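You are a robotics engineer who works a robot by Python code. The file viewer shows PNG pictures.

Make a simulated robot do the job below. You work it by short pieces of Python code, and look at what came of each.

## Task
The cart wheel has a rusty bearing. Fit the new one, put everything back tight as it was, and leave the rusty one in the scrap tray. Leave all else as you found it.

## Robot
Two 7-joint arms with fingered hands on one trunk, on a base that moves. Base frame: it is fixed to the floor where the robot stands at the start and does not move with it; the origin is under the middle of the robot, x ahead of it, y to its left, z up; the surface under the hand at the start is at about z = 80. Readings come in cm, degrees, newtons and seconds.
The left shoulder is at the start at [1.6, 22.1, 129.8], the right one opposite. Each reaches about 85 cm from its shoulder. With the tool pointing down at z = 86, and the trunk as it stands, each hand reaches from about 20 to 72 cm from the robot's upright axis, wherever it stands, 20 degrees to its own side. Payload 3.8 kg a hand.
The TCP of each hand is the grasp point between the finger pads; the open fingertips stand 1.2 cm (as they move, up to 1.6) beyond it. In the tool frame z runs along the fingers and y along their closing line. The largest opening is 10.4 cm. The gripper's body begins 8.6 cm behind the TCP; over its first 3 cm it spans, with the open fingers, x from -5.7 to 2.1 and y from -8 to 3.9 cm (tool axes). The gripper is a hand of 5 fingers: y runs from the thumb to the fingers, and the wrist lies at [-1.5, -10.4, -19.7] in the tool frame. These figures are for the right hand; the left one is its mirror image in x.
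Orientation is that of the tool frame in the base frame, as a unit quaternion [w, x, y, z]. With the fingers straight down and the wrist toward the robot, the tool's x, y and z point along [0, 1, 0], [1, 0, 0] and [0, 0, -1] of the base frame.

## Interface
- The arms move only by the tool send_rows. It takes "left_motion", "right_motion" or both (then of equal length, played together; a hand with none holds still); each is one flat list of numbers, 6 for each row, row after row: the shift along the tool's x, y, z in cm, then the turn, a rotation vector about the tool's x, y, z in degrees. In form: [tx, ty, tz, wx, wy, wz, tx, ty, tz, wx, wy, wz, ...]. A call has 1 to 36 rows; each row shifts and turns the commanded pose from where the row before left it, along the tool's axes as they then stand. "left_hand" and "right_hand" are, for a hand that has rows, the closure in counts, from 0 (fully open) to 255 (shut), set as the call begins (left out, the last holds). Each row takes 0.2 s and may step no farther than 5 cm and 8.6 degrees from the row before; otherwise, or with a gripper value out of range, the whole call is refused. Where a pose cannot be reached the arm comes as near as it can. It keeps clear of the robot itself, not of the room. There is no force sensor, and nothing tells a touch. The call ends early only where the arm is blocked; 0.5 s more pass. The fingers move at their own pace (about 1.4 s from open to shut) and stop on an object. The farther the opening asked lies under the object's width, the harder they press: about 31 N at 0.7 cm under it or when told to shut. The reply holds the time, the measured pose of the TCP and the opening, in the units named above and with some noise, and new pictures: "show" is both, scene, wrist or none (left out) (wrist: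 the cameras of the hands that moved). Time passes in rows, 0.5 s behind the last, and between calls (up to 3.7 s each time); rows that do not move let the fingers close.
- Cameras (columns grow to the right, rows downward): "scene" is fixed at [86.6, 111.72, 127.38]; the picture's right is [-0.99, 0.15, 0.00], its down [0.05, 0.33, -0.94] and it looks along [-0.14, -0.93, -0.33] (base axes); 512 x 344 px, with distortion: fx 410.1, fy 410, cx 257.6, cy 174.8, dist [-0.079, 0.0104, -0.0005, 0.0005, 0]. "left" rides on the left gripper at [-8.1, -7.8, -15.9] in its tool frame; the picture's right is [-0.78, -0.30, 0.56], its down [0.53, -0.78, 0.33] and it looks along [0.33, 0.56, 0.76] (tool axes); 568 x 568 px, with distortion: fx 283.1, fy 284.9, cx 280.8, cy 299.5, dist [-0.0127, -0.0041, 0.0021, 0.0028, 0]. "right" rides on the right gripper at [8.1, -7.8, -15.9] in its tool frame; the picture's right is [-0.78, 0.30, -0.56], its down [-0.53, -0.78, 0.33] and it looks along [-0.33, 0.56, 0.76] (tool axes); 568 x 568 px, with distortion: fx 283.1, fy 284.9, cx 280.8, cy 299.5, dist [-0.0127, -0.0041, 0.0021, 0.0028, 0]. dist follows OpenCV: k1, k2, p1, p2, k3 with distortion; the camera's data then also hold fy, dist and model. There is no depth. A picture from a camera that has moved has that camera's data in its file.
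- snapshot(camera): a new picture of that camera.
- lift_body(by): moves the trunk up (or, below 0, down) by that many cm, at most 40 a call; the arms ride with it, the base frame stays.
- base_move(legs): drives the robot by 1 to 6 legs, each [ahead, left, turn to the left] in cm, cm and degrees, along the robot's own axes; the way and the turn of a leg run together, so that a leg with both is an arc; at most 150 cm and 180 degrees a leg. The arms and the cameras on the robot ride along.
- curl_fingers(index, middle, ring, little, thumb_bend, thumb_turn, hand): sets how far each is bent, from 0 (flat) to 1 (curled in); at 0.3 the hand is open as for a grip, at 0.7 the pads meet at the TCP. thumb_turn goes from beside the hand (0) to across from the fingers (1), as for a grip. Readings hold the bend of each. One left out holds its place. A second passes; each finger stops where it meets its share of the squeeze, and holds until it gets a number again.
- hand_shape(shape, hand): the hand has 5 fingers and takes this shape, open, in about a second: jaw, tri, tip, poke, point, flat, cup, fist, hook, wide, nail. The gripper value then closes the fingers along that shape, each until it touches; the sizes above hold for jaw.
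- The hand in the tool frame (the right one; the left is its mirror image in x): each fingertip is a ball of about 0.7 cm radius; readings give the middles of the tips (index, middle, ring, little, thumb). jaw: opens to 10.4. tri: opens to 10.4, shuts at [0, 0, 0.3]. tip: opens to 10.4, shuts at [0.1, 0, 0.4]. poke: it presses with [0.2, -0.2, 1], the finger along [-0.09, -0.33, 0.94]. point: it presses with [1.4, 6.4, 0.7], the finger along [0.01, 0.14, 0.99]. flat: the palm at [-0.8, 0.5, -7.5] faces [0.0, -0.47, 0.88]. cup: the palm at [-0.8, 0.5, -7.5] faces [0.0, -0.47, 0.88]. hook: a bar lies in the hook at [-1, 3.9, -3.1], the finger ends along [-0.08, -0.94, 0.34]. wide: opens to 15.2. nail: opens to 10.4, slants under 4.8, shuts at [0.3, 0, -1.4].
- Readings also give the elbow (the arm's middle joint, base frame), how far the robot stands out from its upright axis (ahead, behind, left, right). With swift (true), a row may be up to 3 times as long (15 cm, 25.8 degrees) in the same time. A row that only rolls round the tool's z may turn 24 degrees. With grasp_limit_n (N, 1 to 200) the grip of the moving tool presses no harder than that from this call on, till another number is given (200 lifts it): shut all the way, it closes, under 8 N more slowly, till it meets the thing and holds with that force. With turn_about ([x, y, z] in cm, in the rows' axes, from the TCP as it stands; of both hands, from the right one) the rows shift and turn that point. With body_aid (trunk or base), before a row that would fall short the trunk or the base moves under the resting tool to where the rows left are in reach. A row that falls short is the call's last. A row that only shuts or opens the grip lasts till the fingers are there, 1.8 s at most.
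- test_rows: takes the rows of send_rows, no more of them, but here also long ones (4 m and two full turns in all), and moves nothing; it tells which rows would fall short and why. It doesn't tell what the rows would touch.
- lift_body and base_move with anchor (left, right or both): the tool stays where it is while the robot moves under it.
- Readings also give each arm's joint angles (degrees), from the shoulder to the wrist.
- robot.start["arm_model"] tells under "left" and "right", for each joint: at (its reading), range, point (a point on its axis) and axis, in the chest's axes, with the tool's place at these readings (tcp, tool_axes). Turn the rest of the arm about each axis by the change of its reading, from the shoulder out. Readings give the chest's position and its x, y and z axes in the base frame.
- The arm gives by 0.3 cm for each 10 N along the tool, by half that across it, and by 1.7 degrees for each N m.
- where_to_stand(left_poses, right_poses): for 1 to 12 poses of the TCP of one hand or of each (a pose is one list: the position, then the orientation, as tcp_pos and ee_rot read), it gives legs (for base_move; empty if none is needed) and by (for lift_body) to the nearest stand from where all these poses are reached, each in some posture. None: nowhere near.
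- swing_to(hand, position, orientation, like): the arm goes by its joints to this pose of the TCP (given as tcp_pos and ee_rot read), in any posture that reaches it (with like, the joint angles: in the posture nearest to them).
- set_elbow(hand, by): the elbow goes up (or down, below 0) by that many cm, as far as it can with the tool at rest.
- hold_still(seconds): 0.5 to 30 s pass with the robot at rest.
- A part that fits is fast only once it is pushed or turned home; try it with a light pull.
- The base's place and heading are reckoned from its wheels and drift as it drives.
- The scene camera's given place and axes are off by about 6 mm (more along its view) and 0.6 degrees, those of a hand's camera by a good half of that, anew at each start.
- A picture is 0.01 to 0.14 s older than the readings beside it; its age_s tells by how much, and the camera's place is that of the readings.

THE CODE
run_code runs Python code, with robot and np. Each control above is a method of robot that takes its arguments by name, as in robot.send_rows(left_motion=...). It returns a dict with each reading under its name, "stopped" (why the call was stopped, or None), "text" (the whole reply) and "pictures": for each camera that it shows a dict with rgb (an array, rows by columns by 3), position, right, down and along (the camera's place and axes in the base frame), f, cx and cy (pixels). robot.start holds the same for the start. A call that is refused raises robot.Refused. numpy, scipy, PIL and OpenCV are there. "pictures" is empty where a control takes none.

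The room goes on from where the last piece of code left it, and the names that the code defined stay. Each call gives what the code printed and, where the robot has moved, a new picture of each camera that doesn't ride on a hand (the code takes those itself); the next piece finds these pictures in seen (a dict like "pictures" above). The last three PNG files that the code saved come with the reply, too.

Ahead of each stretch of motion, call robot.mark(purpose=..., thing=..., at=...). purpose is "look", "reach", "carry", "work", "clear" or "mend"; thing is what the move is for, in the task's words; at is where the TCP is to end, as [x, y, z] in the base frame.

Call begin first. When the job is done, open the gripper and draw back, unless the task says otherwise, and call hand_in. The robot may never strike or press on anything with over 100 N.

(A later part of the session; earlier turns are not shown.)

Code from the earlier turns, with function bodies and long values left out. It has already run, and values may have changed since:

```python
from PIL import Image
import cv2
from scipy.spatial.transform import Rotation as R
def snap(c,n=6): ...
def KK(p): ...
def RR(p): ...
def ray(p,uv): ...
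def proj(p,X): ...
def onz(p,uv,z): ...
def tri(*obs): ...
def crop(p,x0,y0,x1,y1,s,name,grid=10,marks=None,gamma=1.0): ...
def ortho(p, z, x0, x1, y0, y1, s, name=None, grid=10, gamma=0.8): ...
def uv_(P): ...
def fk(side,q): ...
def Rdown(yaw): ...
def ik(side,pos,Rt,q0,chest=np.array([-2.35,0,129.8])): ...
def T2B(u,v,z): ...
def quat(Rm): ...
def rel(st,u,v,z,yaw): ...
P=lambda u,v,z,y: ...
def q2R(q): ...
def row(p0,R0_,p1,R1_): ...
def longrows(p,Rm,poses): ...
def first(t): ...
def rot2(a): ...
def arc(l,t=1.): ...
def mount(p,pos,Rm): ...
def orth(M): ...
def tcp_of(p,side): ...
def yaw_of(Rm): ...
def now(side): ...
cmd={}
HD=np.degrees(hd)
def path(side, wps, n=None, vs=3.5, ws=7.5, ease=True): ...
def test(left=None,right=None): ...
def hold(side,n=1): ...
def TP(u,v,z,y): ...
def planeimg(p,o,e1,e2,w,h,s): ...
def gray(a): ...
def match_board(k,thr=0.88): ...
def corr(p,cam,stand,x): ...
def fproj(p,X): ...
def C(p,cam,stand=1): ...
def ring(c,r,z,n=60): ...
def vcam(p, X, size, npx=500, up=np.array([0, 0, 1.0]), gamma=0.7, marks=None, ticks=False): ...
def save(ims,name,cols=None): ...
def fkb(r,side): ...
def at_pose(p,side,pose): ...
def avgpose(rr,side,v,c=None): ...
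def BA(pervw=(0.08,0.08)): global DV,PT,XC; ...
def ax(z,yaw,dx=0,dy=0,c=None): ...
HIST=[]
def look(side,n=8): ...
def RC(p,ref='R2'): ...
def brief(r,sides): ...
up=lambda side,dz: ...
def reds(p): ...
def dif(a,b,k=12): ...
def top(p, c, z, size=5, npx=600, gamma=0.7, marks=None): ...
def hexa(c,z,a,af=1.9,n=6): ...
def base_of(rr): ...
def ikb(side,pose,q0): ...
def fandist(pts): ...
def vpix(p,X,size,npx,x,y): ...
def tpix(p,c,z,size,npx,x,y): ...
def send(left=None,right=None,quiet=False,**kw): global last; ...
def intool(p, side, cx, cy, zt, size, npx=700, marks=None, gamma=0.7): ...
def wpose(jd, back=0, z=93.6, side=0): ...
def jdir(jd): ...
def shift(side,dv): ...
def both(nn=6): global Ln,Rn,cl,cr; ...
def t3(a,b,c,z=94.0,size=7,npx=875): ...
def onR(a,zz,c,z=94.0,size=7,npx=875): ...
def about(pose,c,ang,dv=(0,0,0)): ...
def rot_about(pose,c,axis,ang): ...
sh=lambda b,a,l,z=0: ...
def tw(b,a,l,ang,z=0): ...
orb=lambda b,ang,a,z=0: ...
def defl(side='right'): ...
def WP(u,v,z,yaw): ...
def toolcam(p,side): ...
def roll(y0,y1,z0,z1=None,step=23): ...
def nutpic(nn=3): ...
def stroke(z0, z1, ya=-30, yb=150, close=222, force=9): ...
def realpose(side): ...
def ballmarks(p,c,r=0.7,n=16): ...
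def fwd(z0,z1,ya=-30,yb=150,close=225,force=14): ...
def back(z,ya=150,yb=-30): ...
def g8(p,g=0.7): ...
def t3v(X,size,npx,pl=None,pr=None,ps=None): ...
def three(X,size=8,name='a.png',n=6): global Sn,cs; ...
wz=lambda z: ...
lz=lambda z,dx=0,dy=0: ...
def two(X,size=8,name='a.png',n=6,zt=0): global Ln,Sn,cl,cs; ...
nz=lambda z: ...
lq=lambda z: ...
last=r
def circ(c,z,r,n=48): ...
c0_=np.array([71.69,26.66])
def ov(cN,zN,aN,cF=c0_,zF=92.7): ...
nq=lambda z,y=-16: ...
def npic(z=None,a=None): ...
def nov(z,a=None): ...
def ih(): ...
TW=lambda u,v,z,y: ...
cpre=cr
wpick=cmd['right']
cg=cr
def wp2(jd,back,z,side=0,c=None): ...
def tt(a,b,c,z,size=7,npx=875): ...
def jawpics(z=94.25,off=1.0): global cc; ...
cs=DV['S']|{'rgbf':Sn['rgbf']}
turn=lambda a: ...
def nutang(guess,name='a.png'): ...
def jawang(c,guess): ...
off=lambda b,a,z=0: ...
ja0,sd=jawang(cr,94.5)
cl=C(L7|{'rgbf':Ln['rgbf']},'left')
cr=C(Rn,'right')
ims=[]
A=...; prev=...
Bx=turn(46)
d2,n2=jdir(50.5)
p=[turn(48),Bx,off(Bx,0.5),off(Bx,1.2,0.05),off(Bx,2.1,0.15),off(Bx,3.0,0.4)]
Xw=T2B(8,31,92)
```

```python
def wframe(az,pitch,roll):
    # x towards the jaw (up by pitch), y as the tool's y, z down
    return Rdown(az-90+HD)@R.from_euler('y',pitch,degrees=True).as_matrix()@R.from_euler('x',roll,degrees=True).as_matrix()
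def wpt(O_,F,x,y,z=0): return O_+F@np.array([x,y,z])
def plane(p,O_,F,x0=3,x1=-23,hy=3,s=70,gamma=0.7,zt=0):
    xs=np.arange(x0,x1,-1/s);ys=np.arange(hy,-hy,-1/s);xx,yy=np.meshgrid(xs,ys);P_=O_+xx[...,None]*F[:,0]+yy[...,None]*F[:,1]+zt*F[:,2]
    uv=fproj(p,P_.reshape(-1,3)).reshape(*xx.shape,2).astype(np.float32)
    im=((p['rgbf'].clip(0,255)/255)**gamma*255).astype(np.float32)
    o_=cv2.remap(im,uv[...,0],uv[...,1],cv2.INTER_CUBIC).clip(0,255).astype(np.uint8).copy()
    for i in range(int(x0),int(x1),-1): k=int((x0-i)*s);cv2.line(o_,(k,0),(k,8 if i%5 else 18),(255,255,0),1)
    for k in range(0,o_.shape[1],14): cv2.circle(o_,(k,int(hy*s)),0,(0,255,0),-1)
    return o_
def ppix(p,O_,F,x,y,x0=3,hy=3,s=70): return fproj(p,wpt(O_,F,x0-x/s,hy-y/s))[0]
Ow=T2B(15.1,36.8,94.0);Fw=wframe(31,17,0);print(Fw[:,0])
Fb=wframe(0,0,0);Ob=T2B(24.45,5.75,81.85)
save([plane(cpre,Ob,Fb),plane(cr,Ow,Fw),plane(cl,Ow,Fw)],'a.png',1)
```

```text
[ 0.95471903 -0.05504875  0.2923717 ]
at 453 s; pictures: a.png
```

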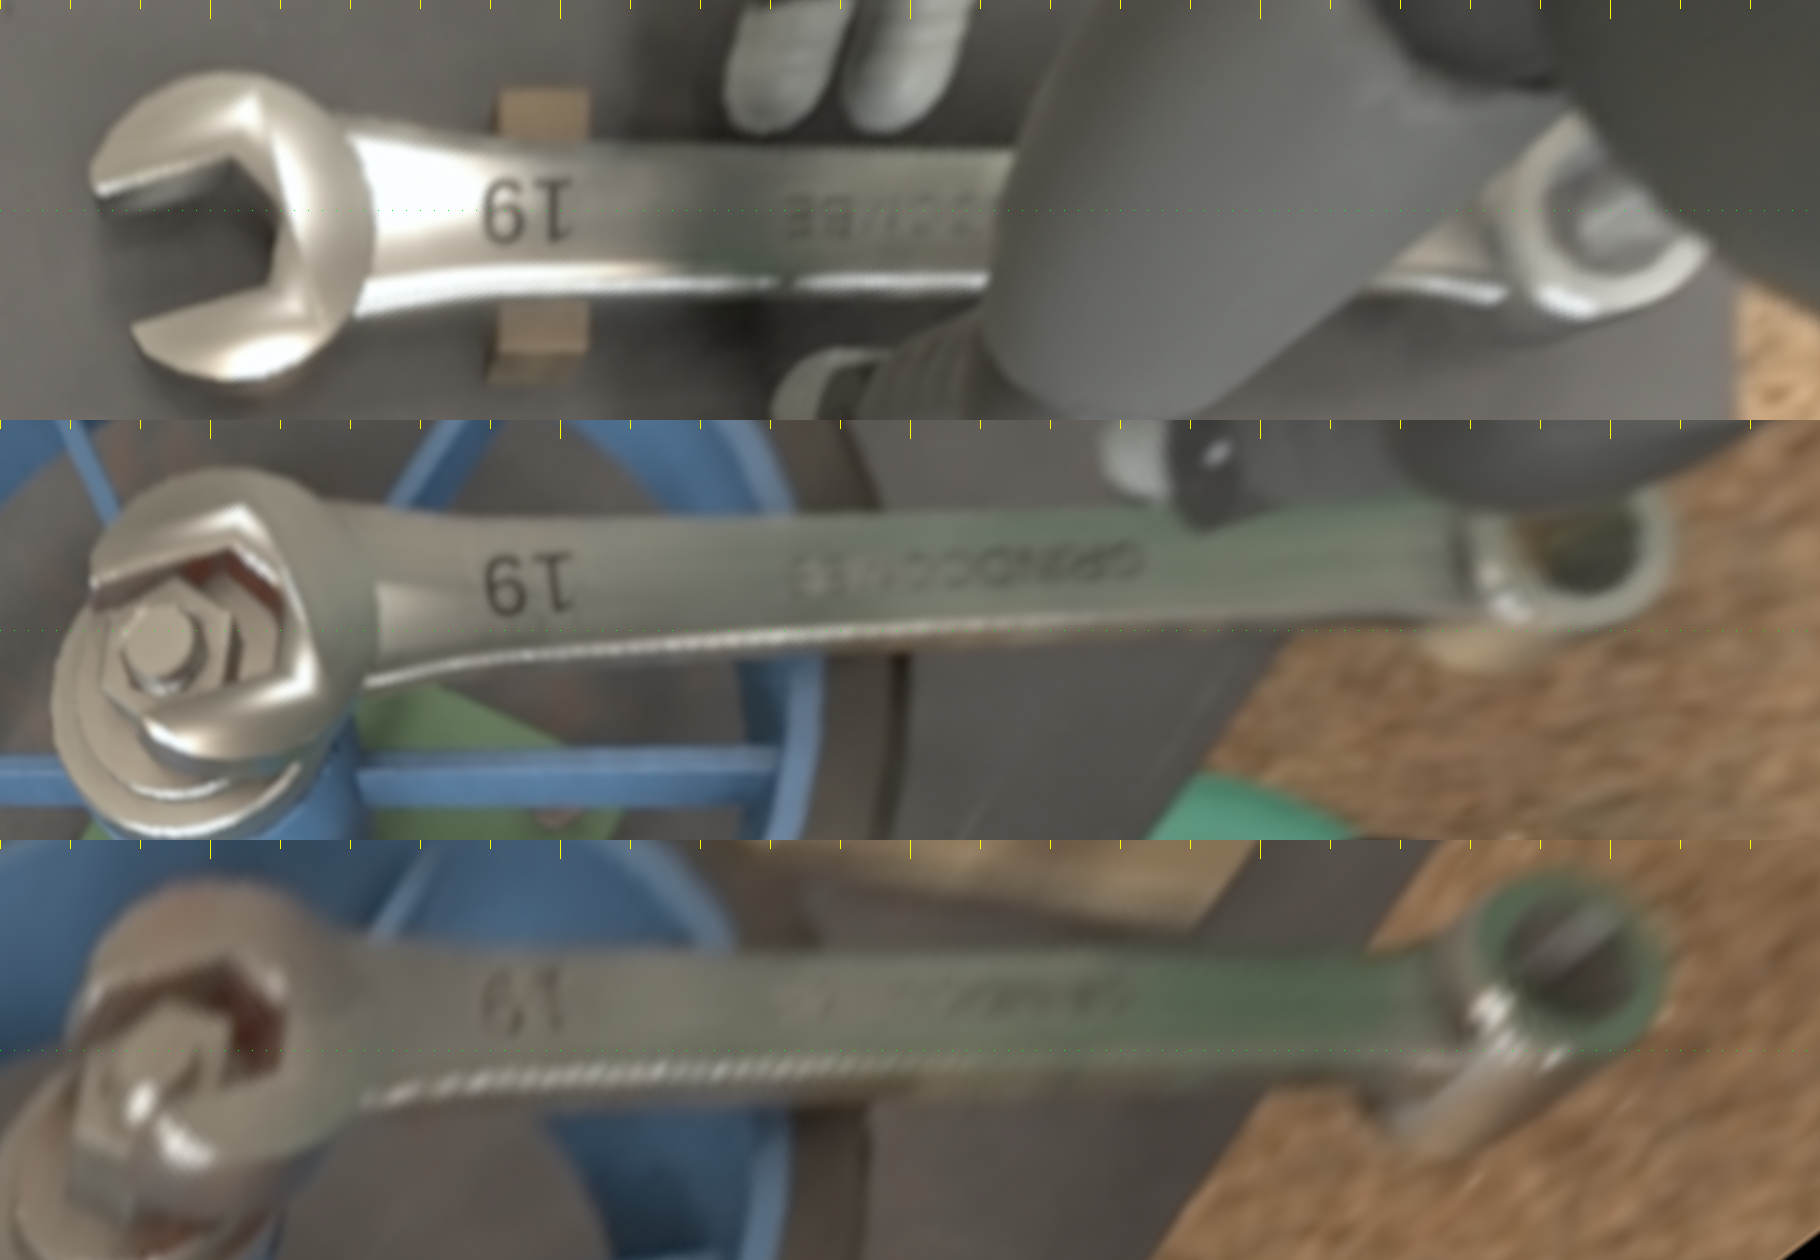

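```python
P19=wpt(Ow,Fw,3-529/70,3-163/70,0.03)
Fw=wframe(34,18.5,0);Ow=P19+4.54*Fw[:,0]
save([plane(cpre,Ob,Fb),plane(cr,Ow,Fw),plane(cl,Ow,Fw)],'a.png',1)
mk=np.array([wpt(Ow,Fw,x,-0.98,0.15) for x in np.arange(-3,-18,-0.5)])
save([vcam(cs,Xw,24,1400,ticks=True,marks=np.vstack([mk,circ(c0_,92.7,2.27)]))],'b.png')
# hand pose relative to the wrench in the good grip
Ph,Rh=cpre_real=(np.array(HIST[[i for i,(s,q) in enumerate(HIST) if q['read']['time_s']<418 and q['read']['time_s']>416.8][0]][1]['cmd'][0]),wpick[1])
rel=Fb.T@(wpick[0]-Ob);print('cmd rel',rel,'cam rel',Fb.T@(cpre['position']-Ob))
def gp(x=-6.4,dz=0,dy=0): return (wpt(Ow,Fw,x,rel[1]+dy,rel[2]-dz),Fw@Fb.T@wpick[1])
print(uv_(gp()[0]),uv_(cmd['right'][0]))
p=path('right',[gp(-7.5,3.0),gp(-6.4,2.0),gp(-6.4,0),gp(-7.5,1.5),gp(-9,3)],vs=2,ws=5);print(test(right=p))
```

```text
cmd rel [-9.15 -0.1   0.4 ] cam rel [ -0.96783668  -9.54984973 -15.32359374]
[[10.30475887 33.15197324 91.66941511]] [[ 6.16294014 29.60500283 94.25      ]]
every row is in reach
at 453 s; pictures: scene, a.png, b.png
```

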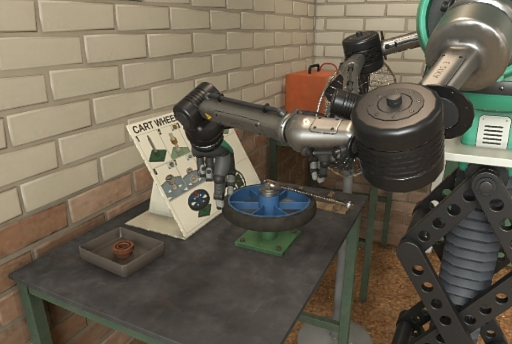

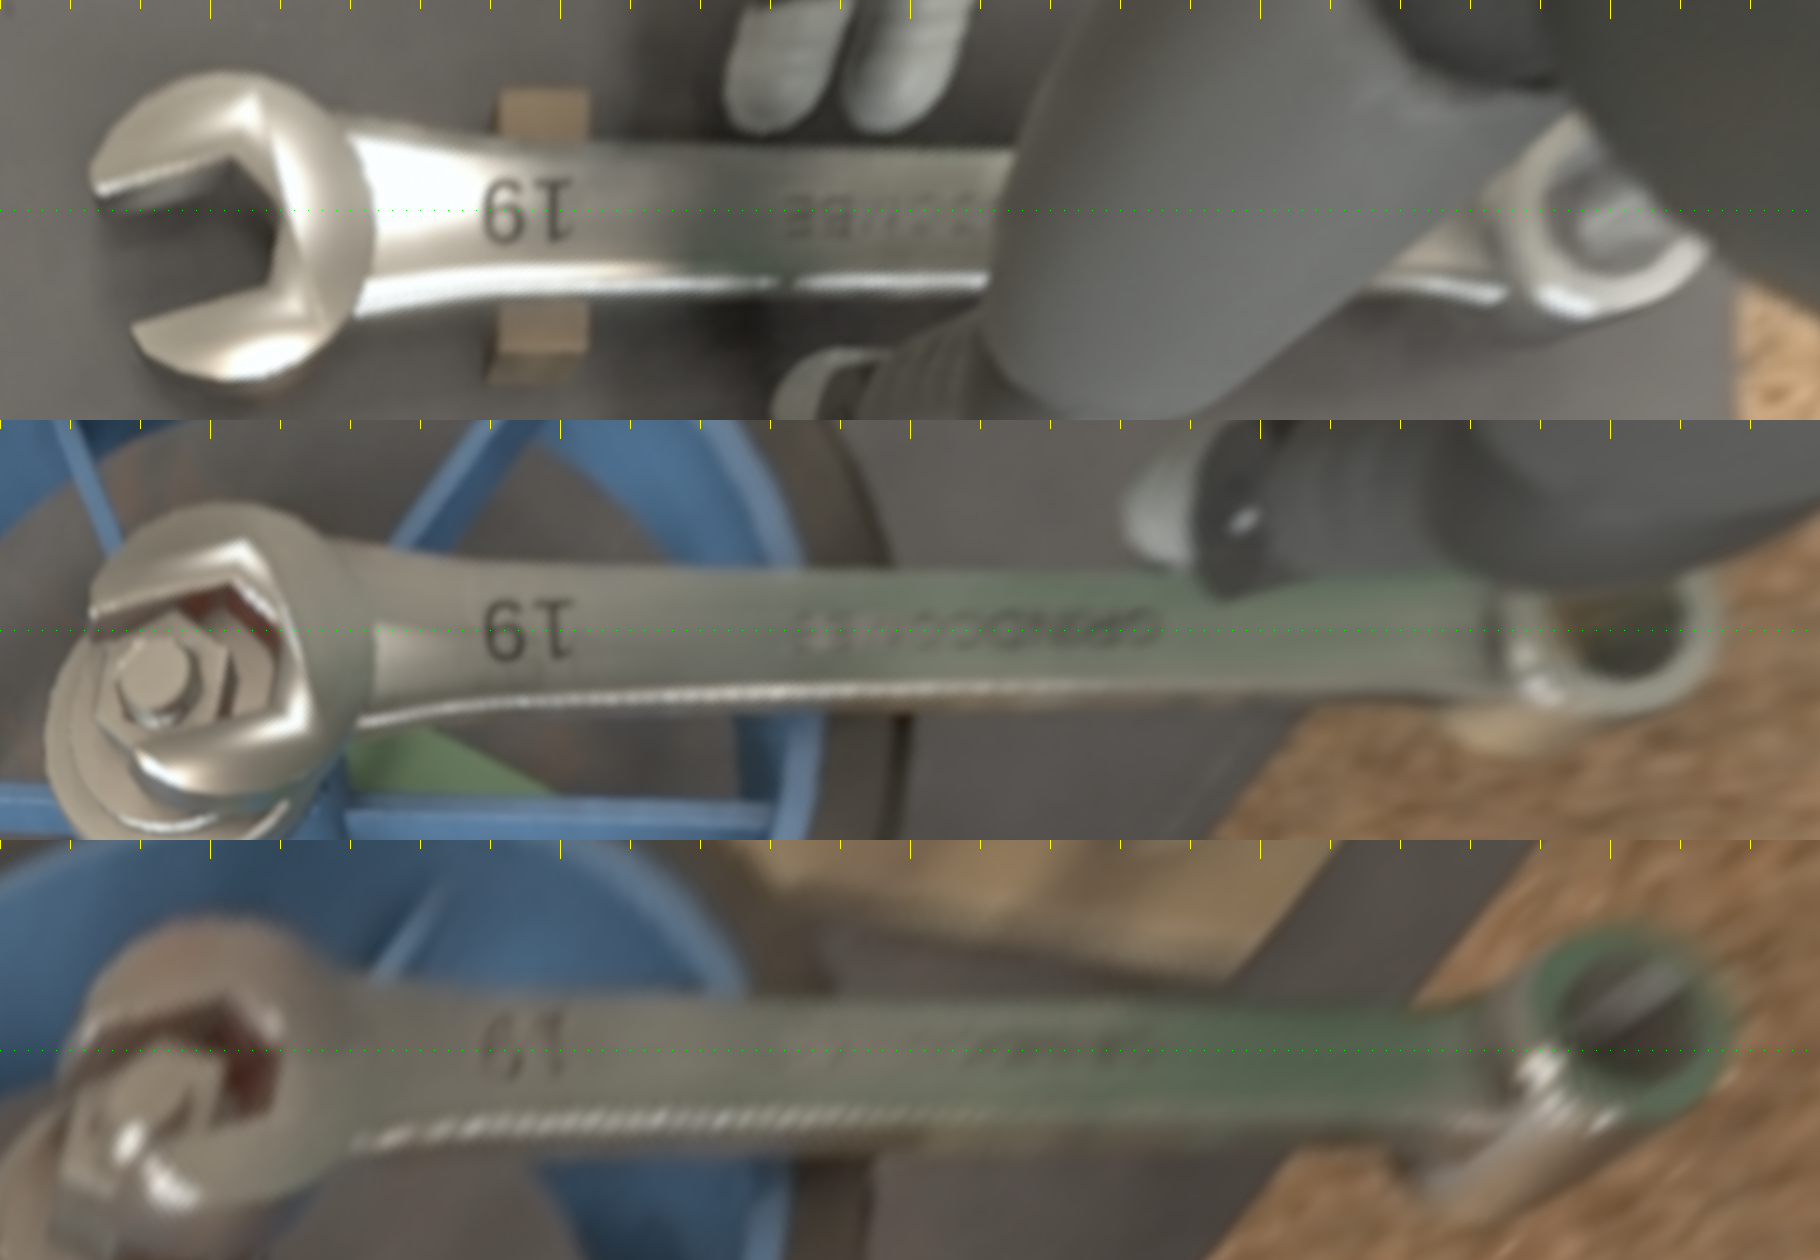

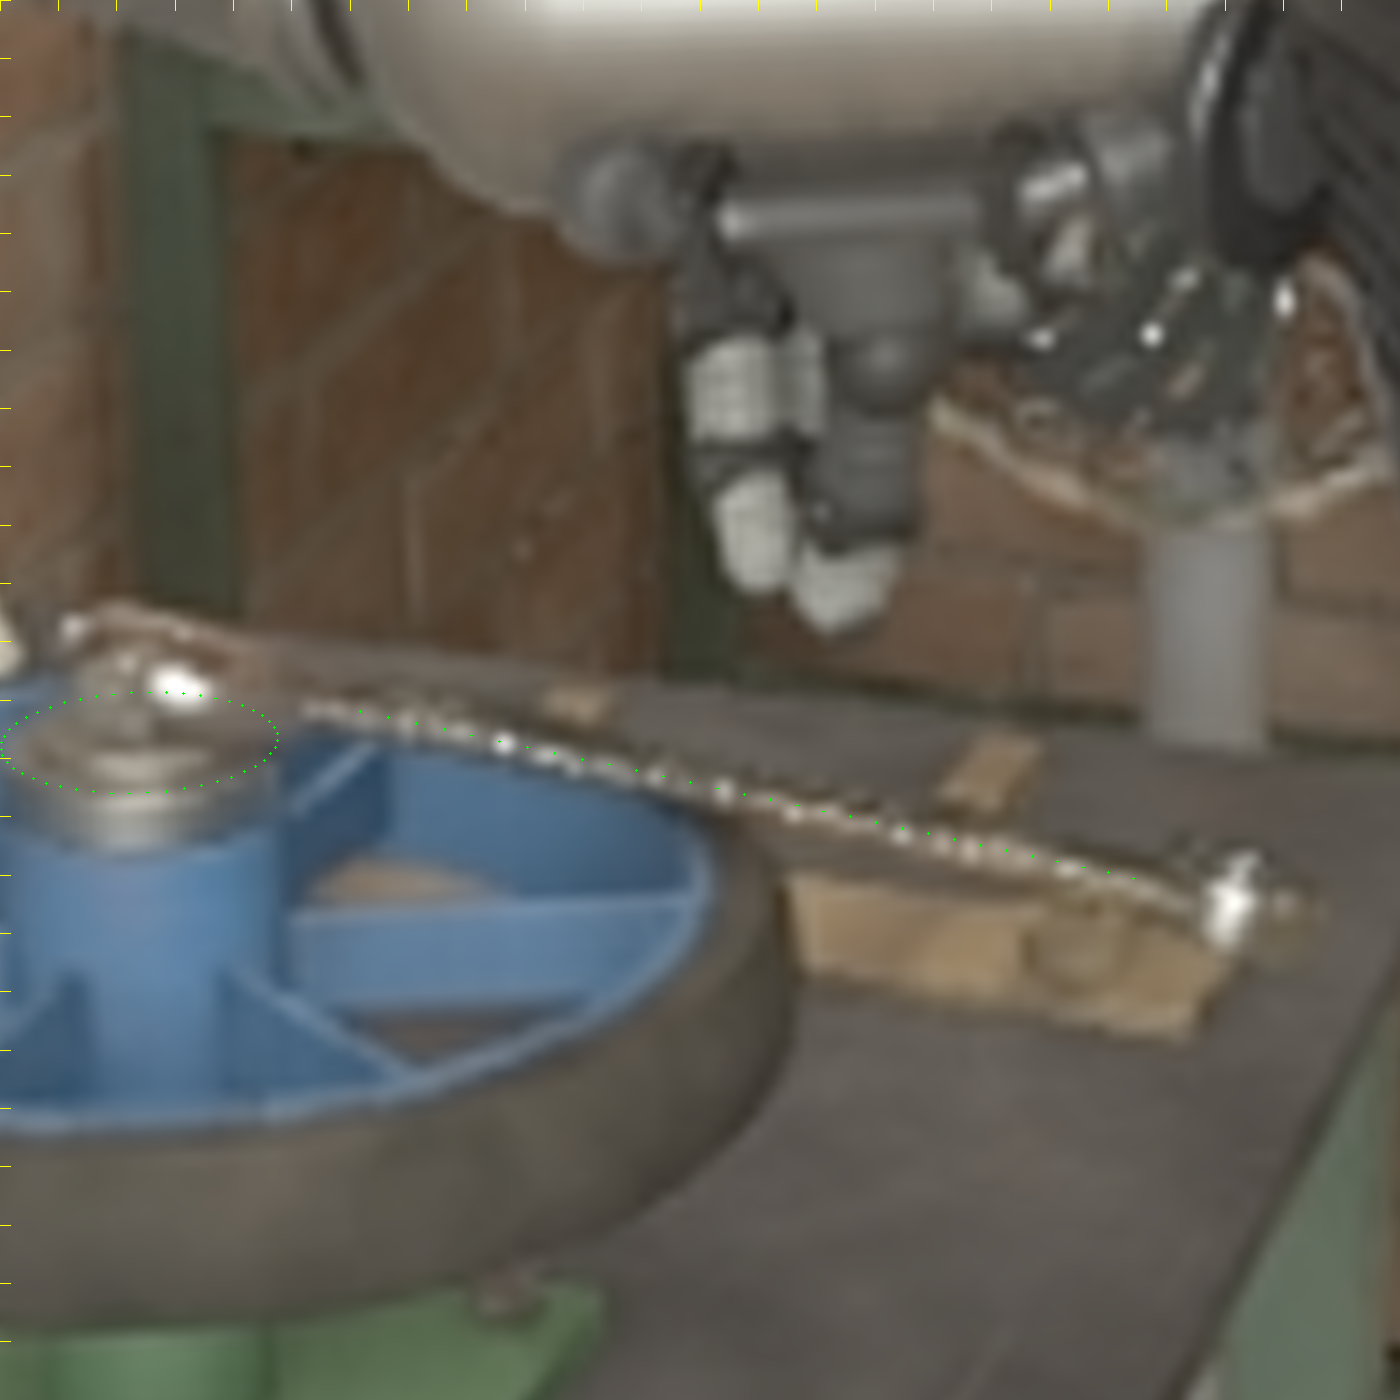

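```python
robot.mark(purpose='mend',thing='wrench',at=gp(-6.7,0)[0].tolist())
p=path('right',[gp(-9,3.4),gp(-6.9,2.4),gp(-6.7,1.6)],vs=1.5,ws=4.5);print(len(p),test(right=p))
send(right=p,right_hand=168);print(defl())
def wp3(name='a.png'):
    both(10)
    save([plane(cpre,Ob,Fb,3,-15,3.5,100),plane(cr,Ow,Fw,3,-15,3.5,100),plane(cl,Ow,Fw,3,-15,3.5,100)],name,1)
    print('cam rel',(Fw.T@(cr['position']-Ow)).round(2))
wp3()
```

```text
8 every row is in reach
right t 455.0 cmd [64.1  26.18 93.09] yaw -57.4 w 3.41 q [67.7, -6.4, -104.9, 94.5, 35.2, -114.1, 161.7] stop None
   read [-0.37  0.19  0.46] [ 0.02 -0.05  0.19] fk [-0.35  0.16  0.42] [0.04 0.12 0.29] cam [-0.25  0.15  0.32] [0.06 0.06 0.37] chest [28.04, 40.05, 129.7]
   tips [[0.7, 2.35, 0.35], [-0.89, 2.48, 0.35], [-2.49, -0.7, -5.44], [-3.71, -0.76, -6.18], [0.06, -2.54, 0.27]]
(array([-0.18, -0.13, -0.49]), array([ 0.13, -0.02, -0.26]))
cam rel [  1.49  -9.62 -17.04]
at 455 s; pictures: scene
```

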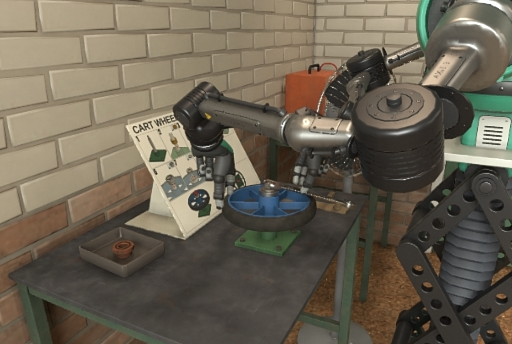

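View /workdir/runs/start0/a.png

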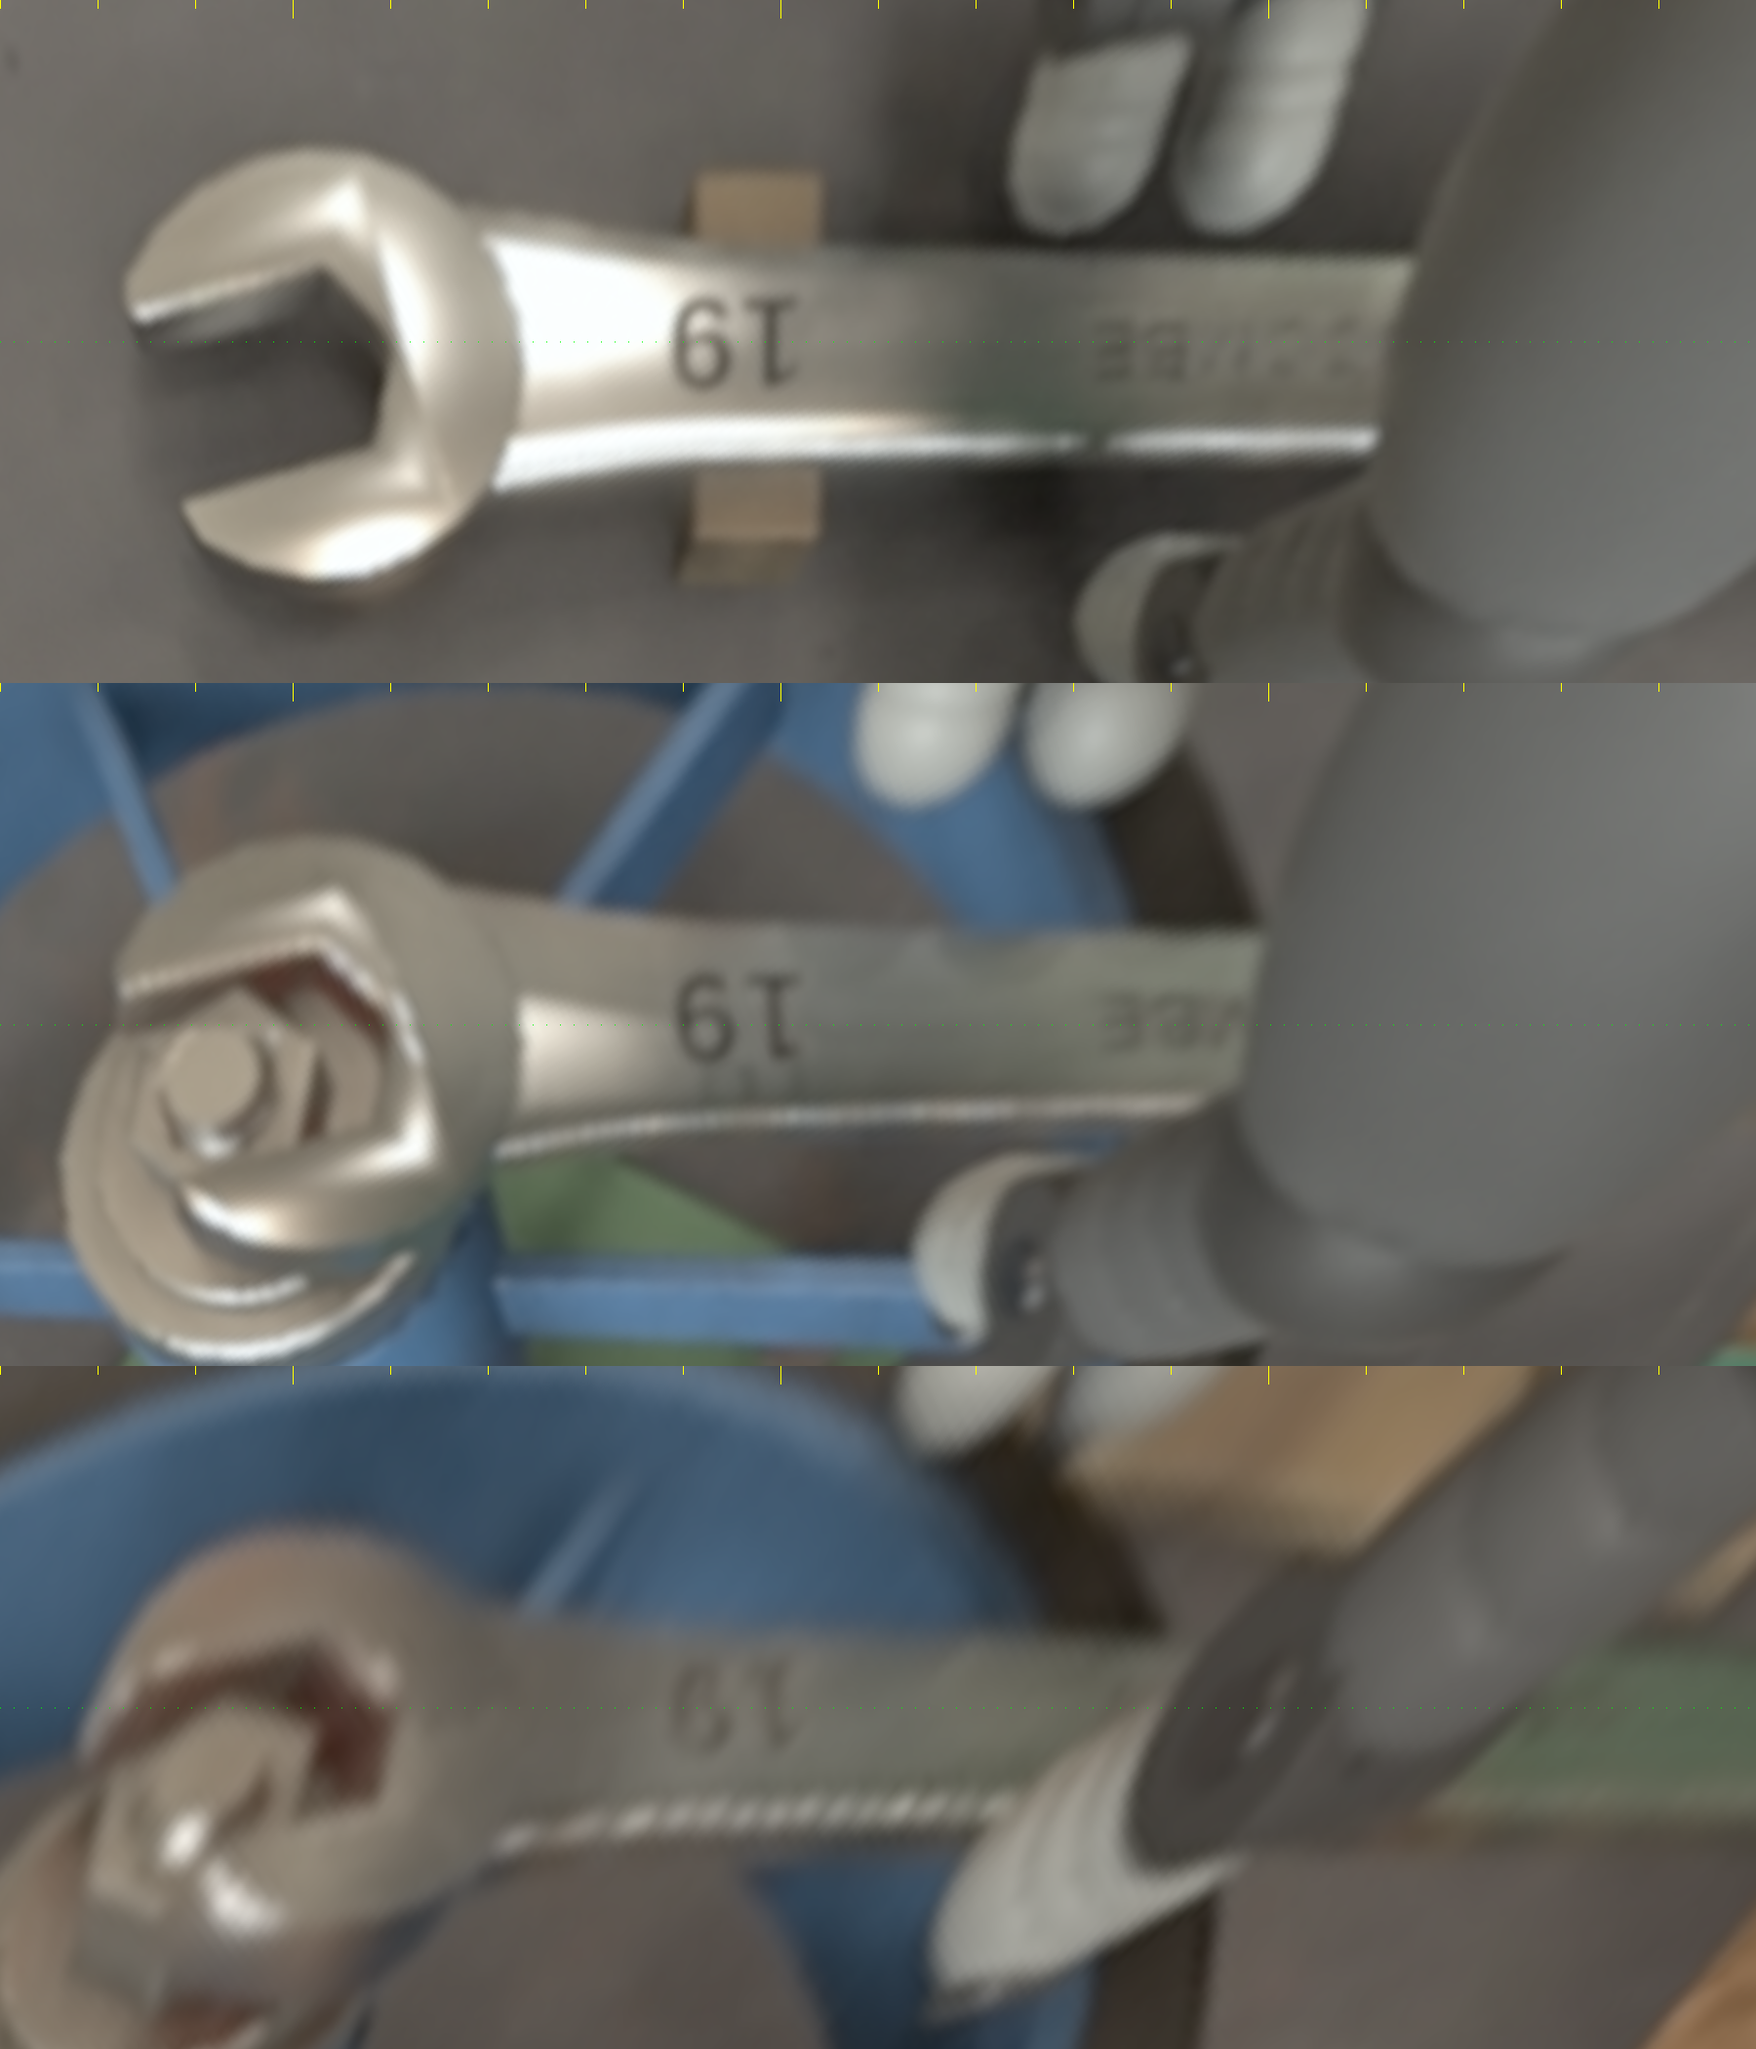

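```python
import inspect
print(Ow,Fw,uv_(Ow))
g0=gp(-6.7,-0.1);print(g0,uv_(g0[0]))
print(test(right=[gp(-6.7,0.7),g0]))
three(Ow-6.7*Fw[:,0],22,'a.png')
```

```text
[70.8364887  26.04867594 94.07949437] [[ 0.94831066 -0.00523596  0.31730031]
 [-0.00496539 -0.99998629 -0.0016614 ]
 [ 0.31730466  0.         -0.94832366]] [[15.28710919 36.39198917 94.07949437]]
(array([64.64198106, 26.18111198, 91.47939135]), array([[ 0.94831066, -0.029012  ,  0.31601456],
       [-0.00496539, -0.9970469 , -0.07663442],
       [ 0.31730466,  0.0711041 , -0.94565425]])) [[10.09520584 33.01062793 91.47939135]]
every row is in reach
at 455 s; pictures: scene, a.png
```

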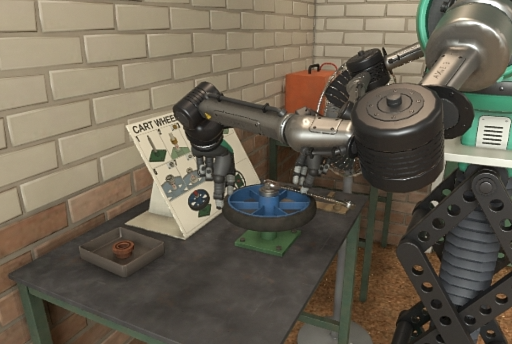

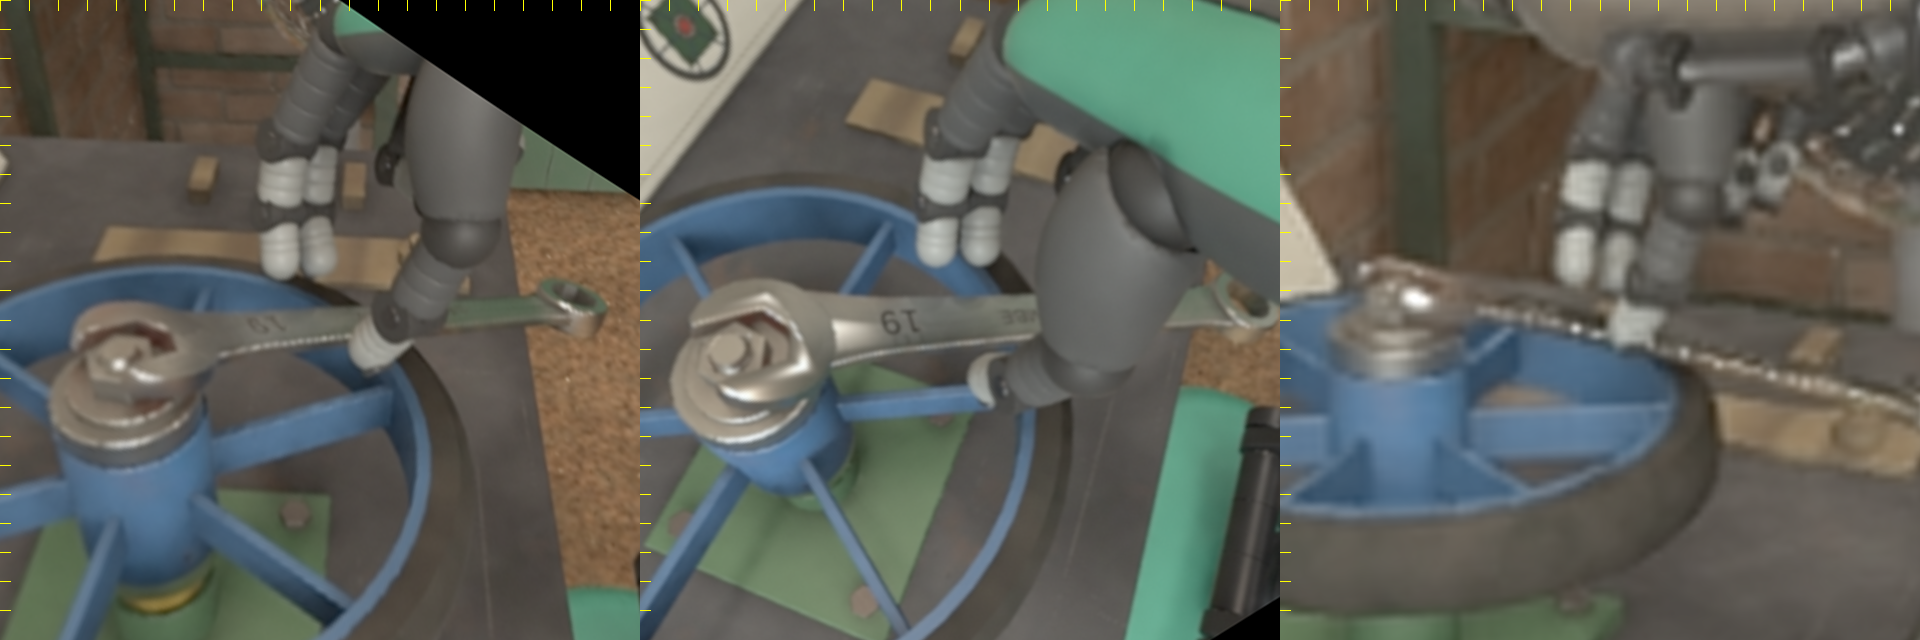

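```python
g0=gp(-6.7,-0.1)
robot.mark(purpose='mend',thing='wrench',at=[float(x) for x in g0[0]])
send(right=path('right',[g0],n=3,ease=False))
print(defl('right'))
wp3()
```

```text
right t 455.9 cmd [64.64 26.18 91.48] yaw -57.4 w 3.41 q [62.7, -6.3, -103.2, 91.0, 28.8, -113.4, 158.0] stop None
   read [-0.12  0.09  0.32] [ 0.02 -0.05  0.19] fk [-0.14  0.07  0.4 ] [-0.05 -0.03  0.33] cam [-0.12 -0.09  0.32] [-0.06 -0.08  0.39] chest [28.05, 40.07, 129.73]
   tips [[0.7, 2.35, 0.35], [-0.89, 2.48, 0.35], [-2.49, -0.7, -5.44], [-3.71, -0.76, -6.18], [0.06, -2.54, 0.27]]
(array([-0.01,  0.01, -0.37]), array([ 0.07,  0.08, -0.29]))
cam rel [  1.59  -9.53 -15.26]
at 456 s; pictures: scene
```

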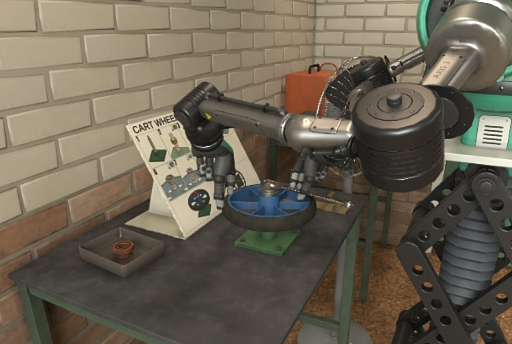

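View /workdir/runs/start0/a.png

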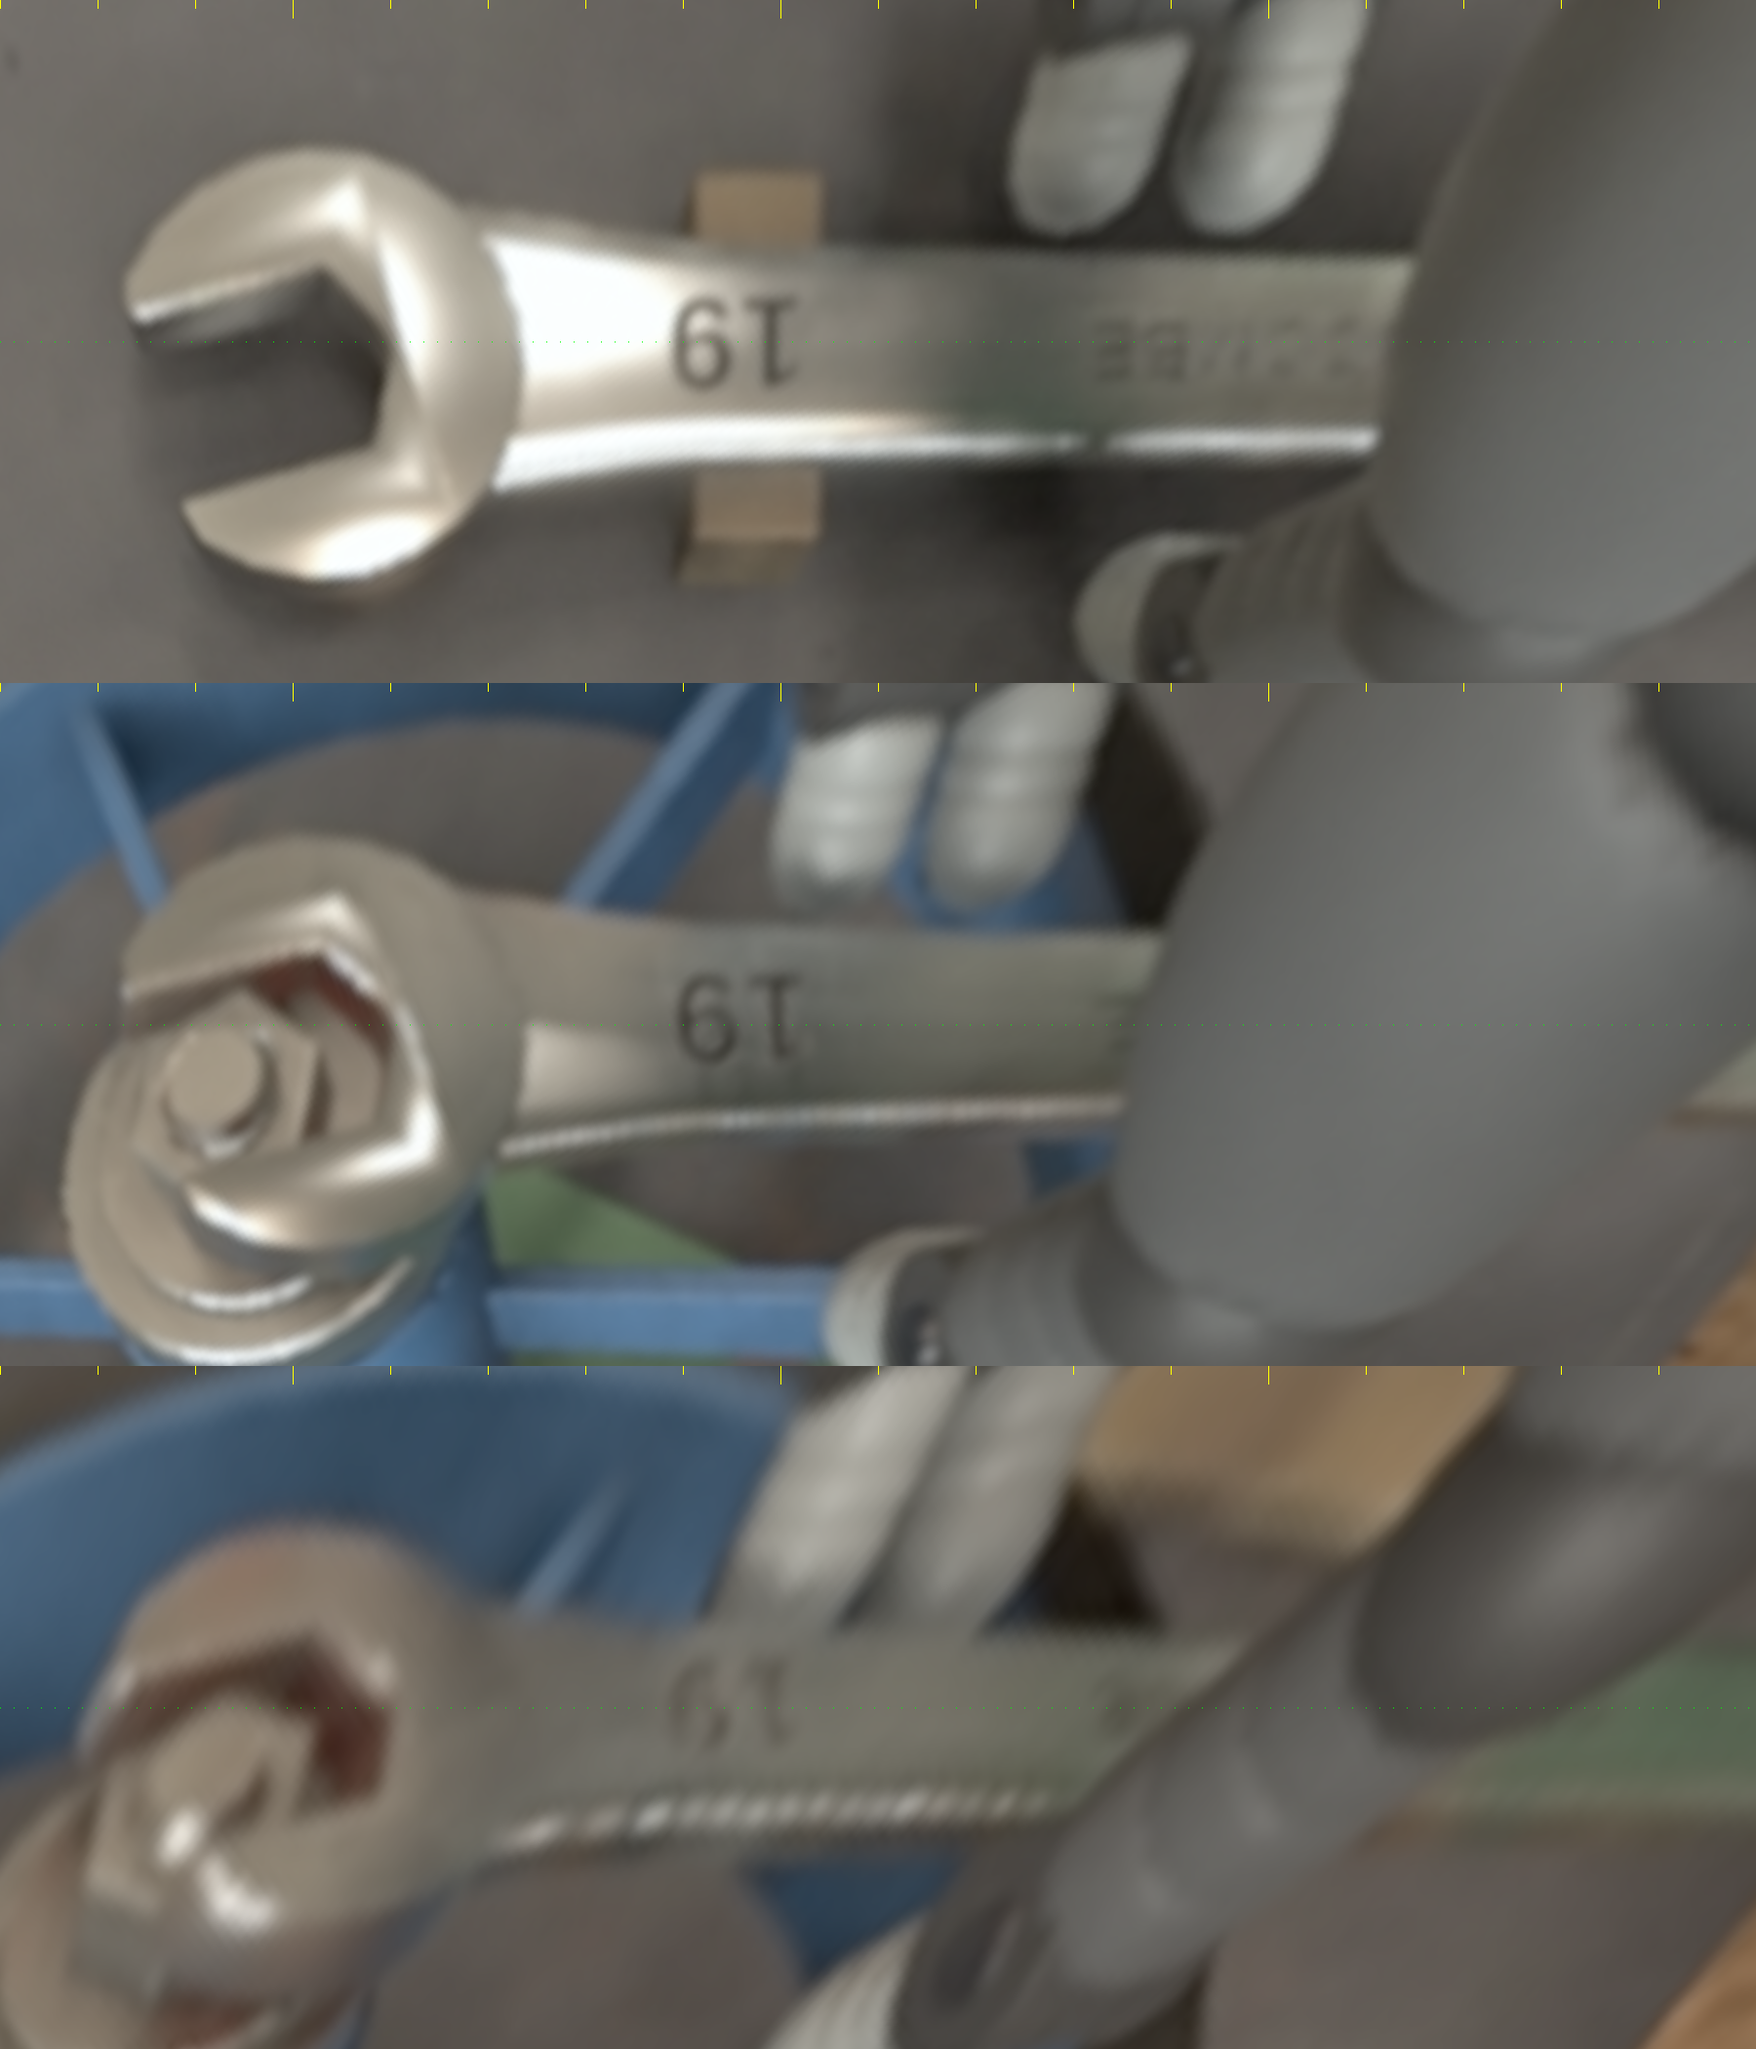

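```python
robot.mark(purpose='mend',thing='wrench',at=[float(x) for x in cmd['right'][0]])
send(right=hold('right',3),right_hand=226,grasp_limit_n=28)
print(defl('right'))
wp3('b.png')
im=Image.open('b.png');im.resize((1200,1400)).save('c.png')
```

```text
right t 458.0 cmd [64.64 26.18 91.48] yaw -57.4 w 1.35 q [62.7, -6.2, -103.3, 91.1, 28.8, -113.4, 158.1] stop None
   read [-0.16  0.08  0.31] [-0.11 -0.05  0.29] fk [-0.21  0.01  0.34] [-0.09 -0.04  0.31] cam [-0.14 -0.1   0.33] [-0.06 -0.15  0.38] chest [28.04, 40.06, 129.72]
   tips [[0.87, 1.4, 0.47], [-0.91, 1.3, 0.33], [-2.49, -0.7, -5.44], [-3.71, -0.76, -6.18], [0.03, -1.56, 0.34]]
(array([-0.06,  0.03, -0.36]), array([ 0.02,  0.1 , -0.33]))
cam rel [  1.55  -9.53 -15.25]
at 459 s; pictures: scene, c.png
```

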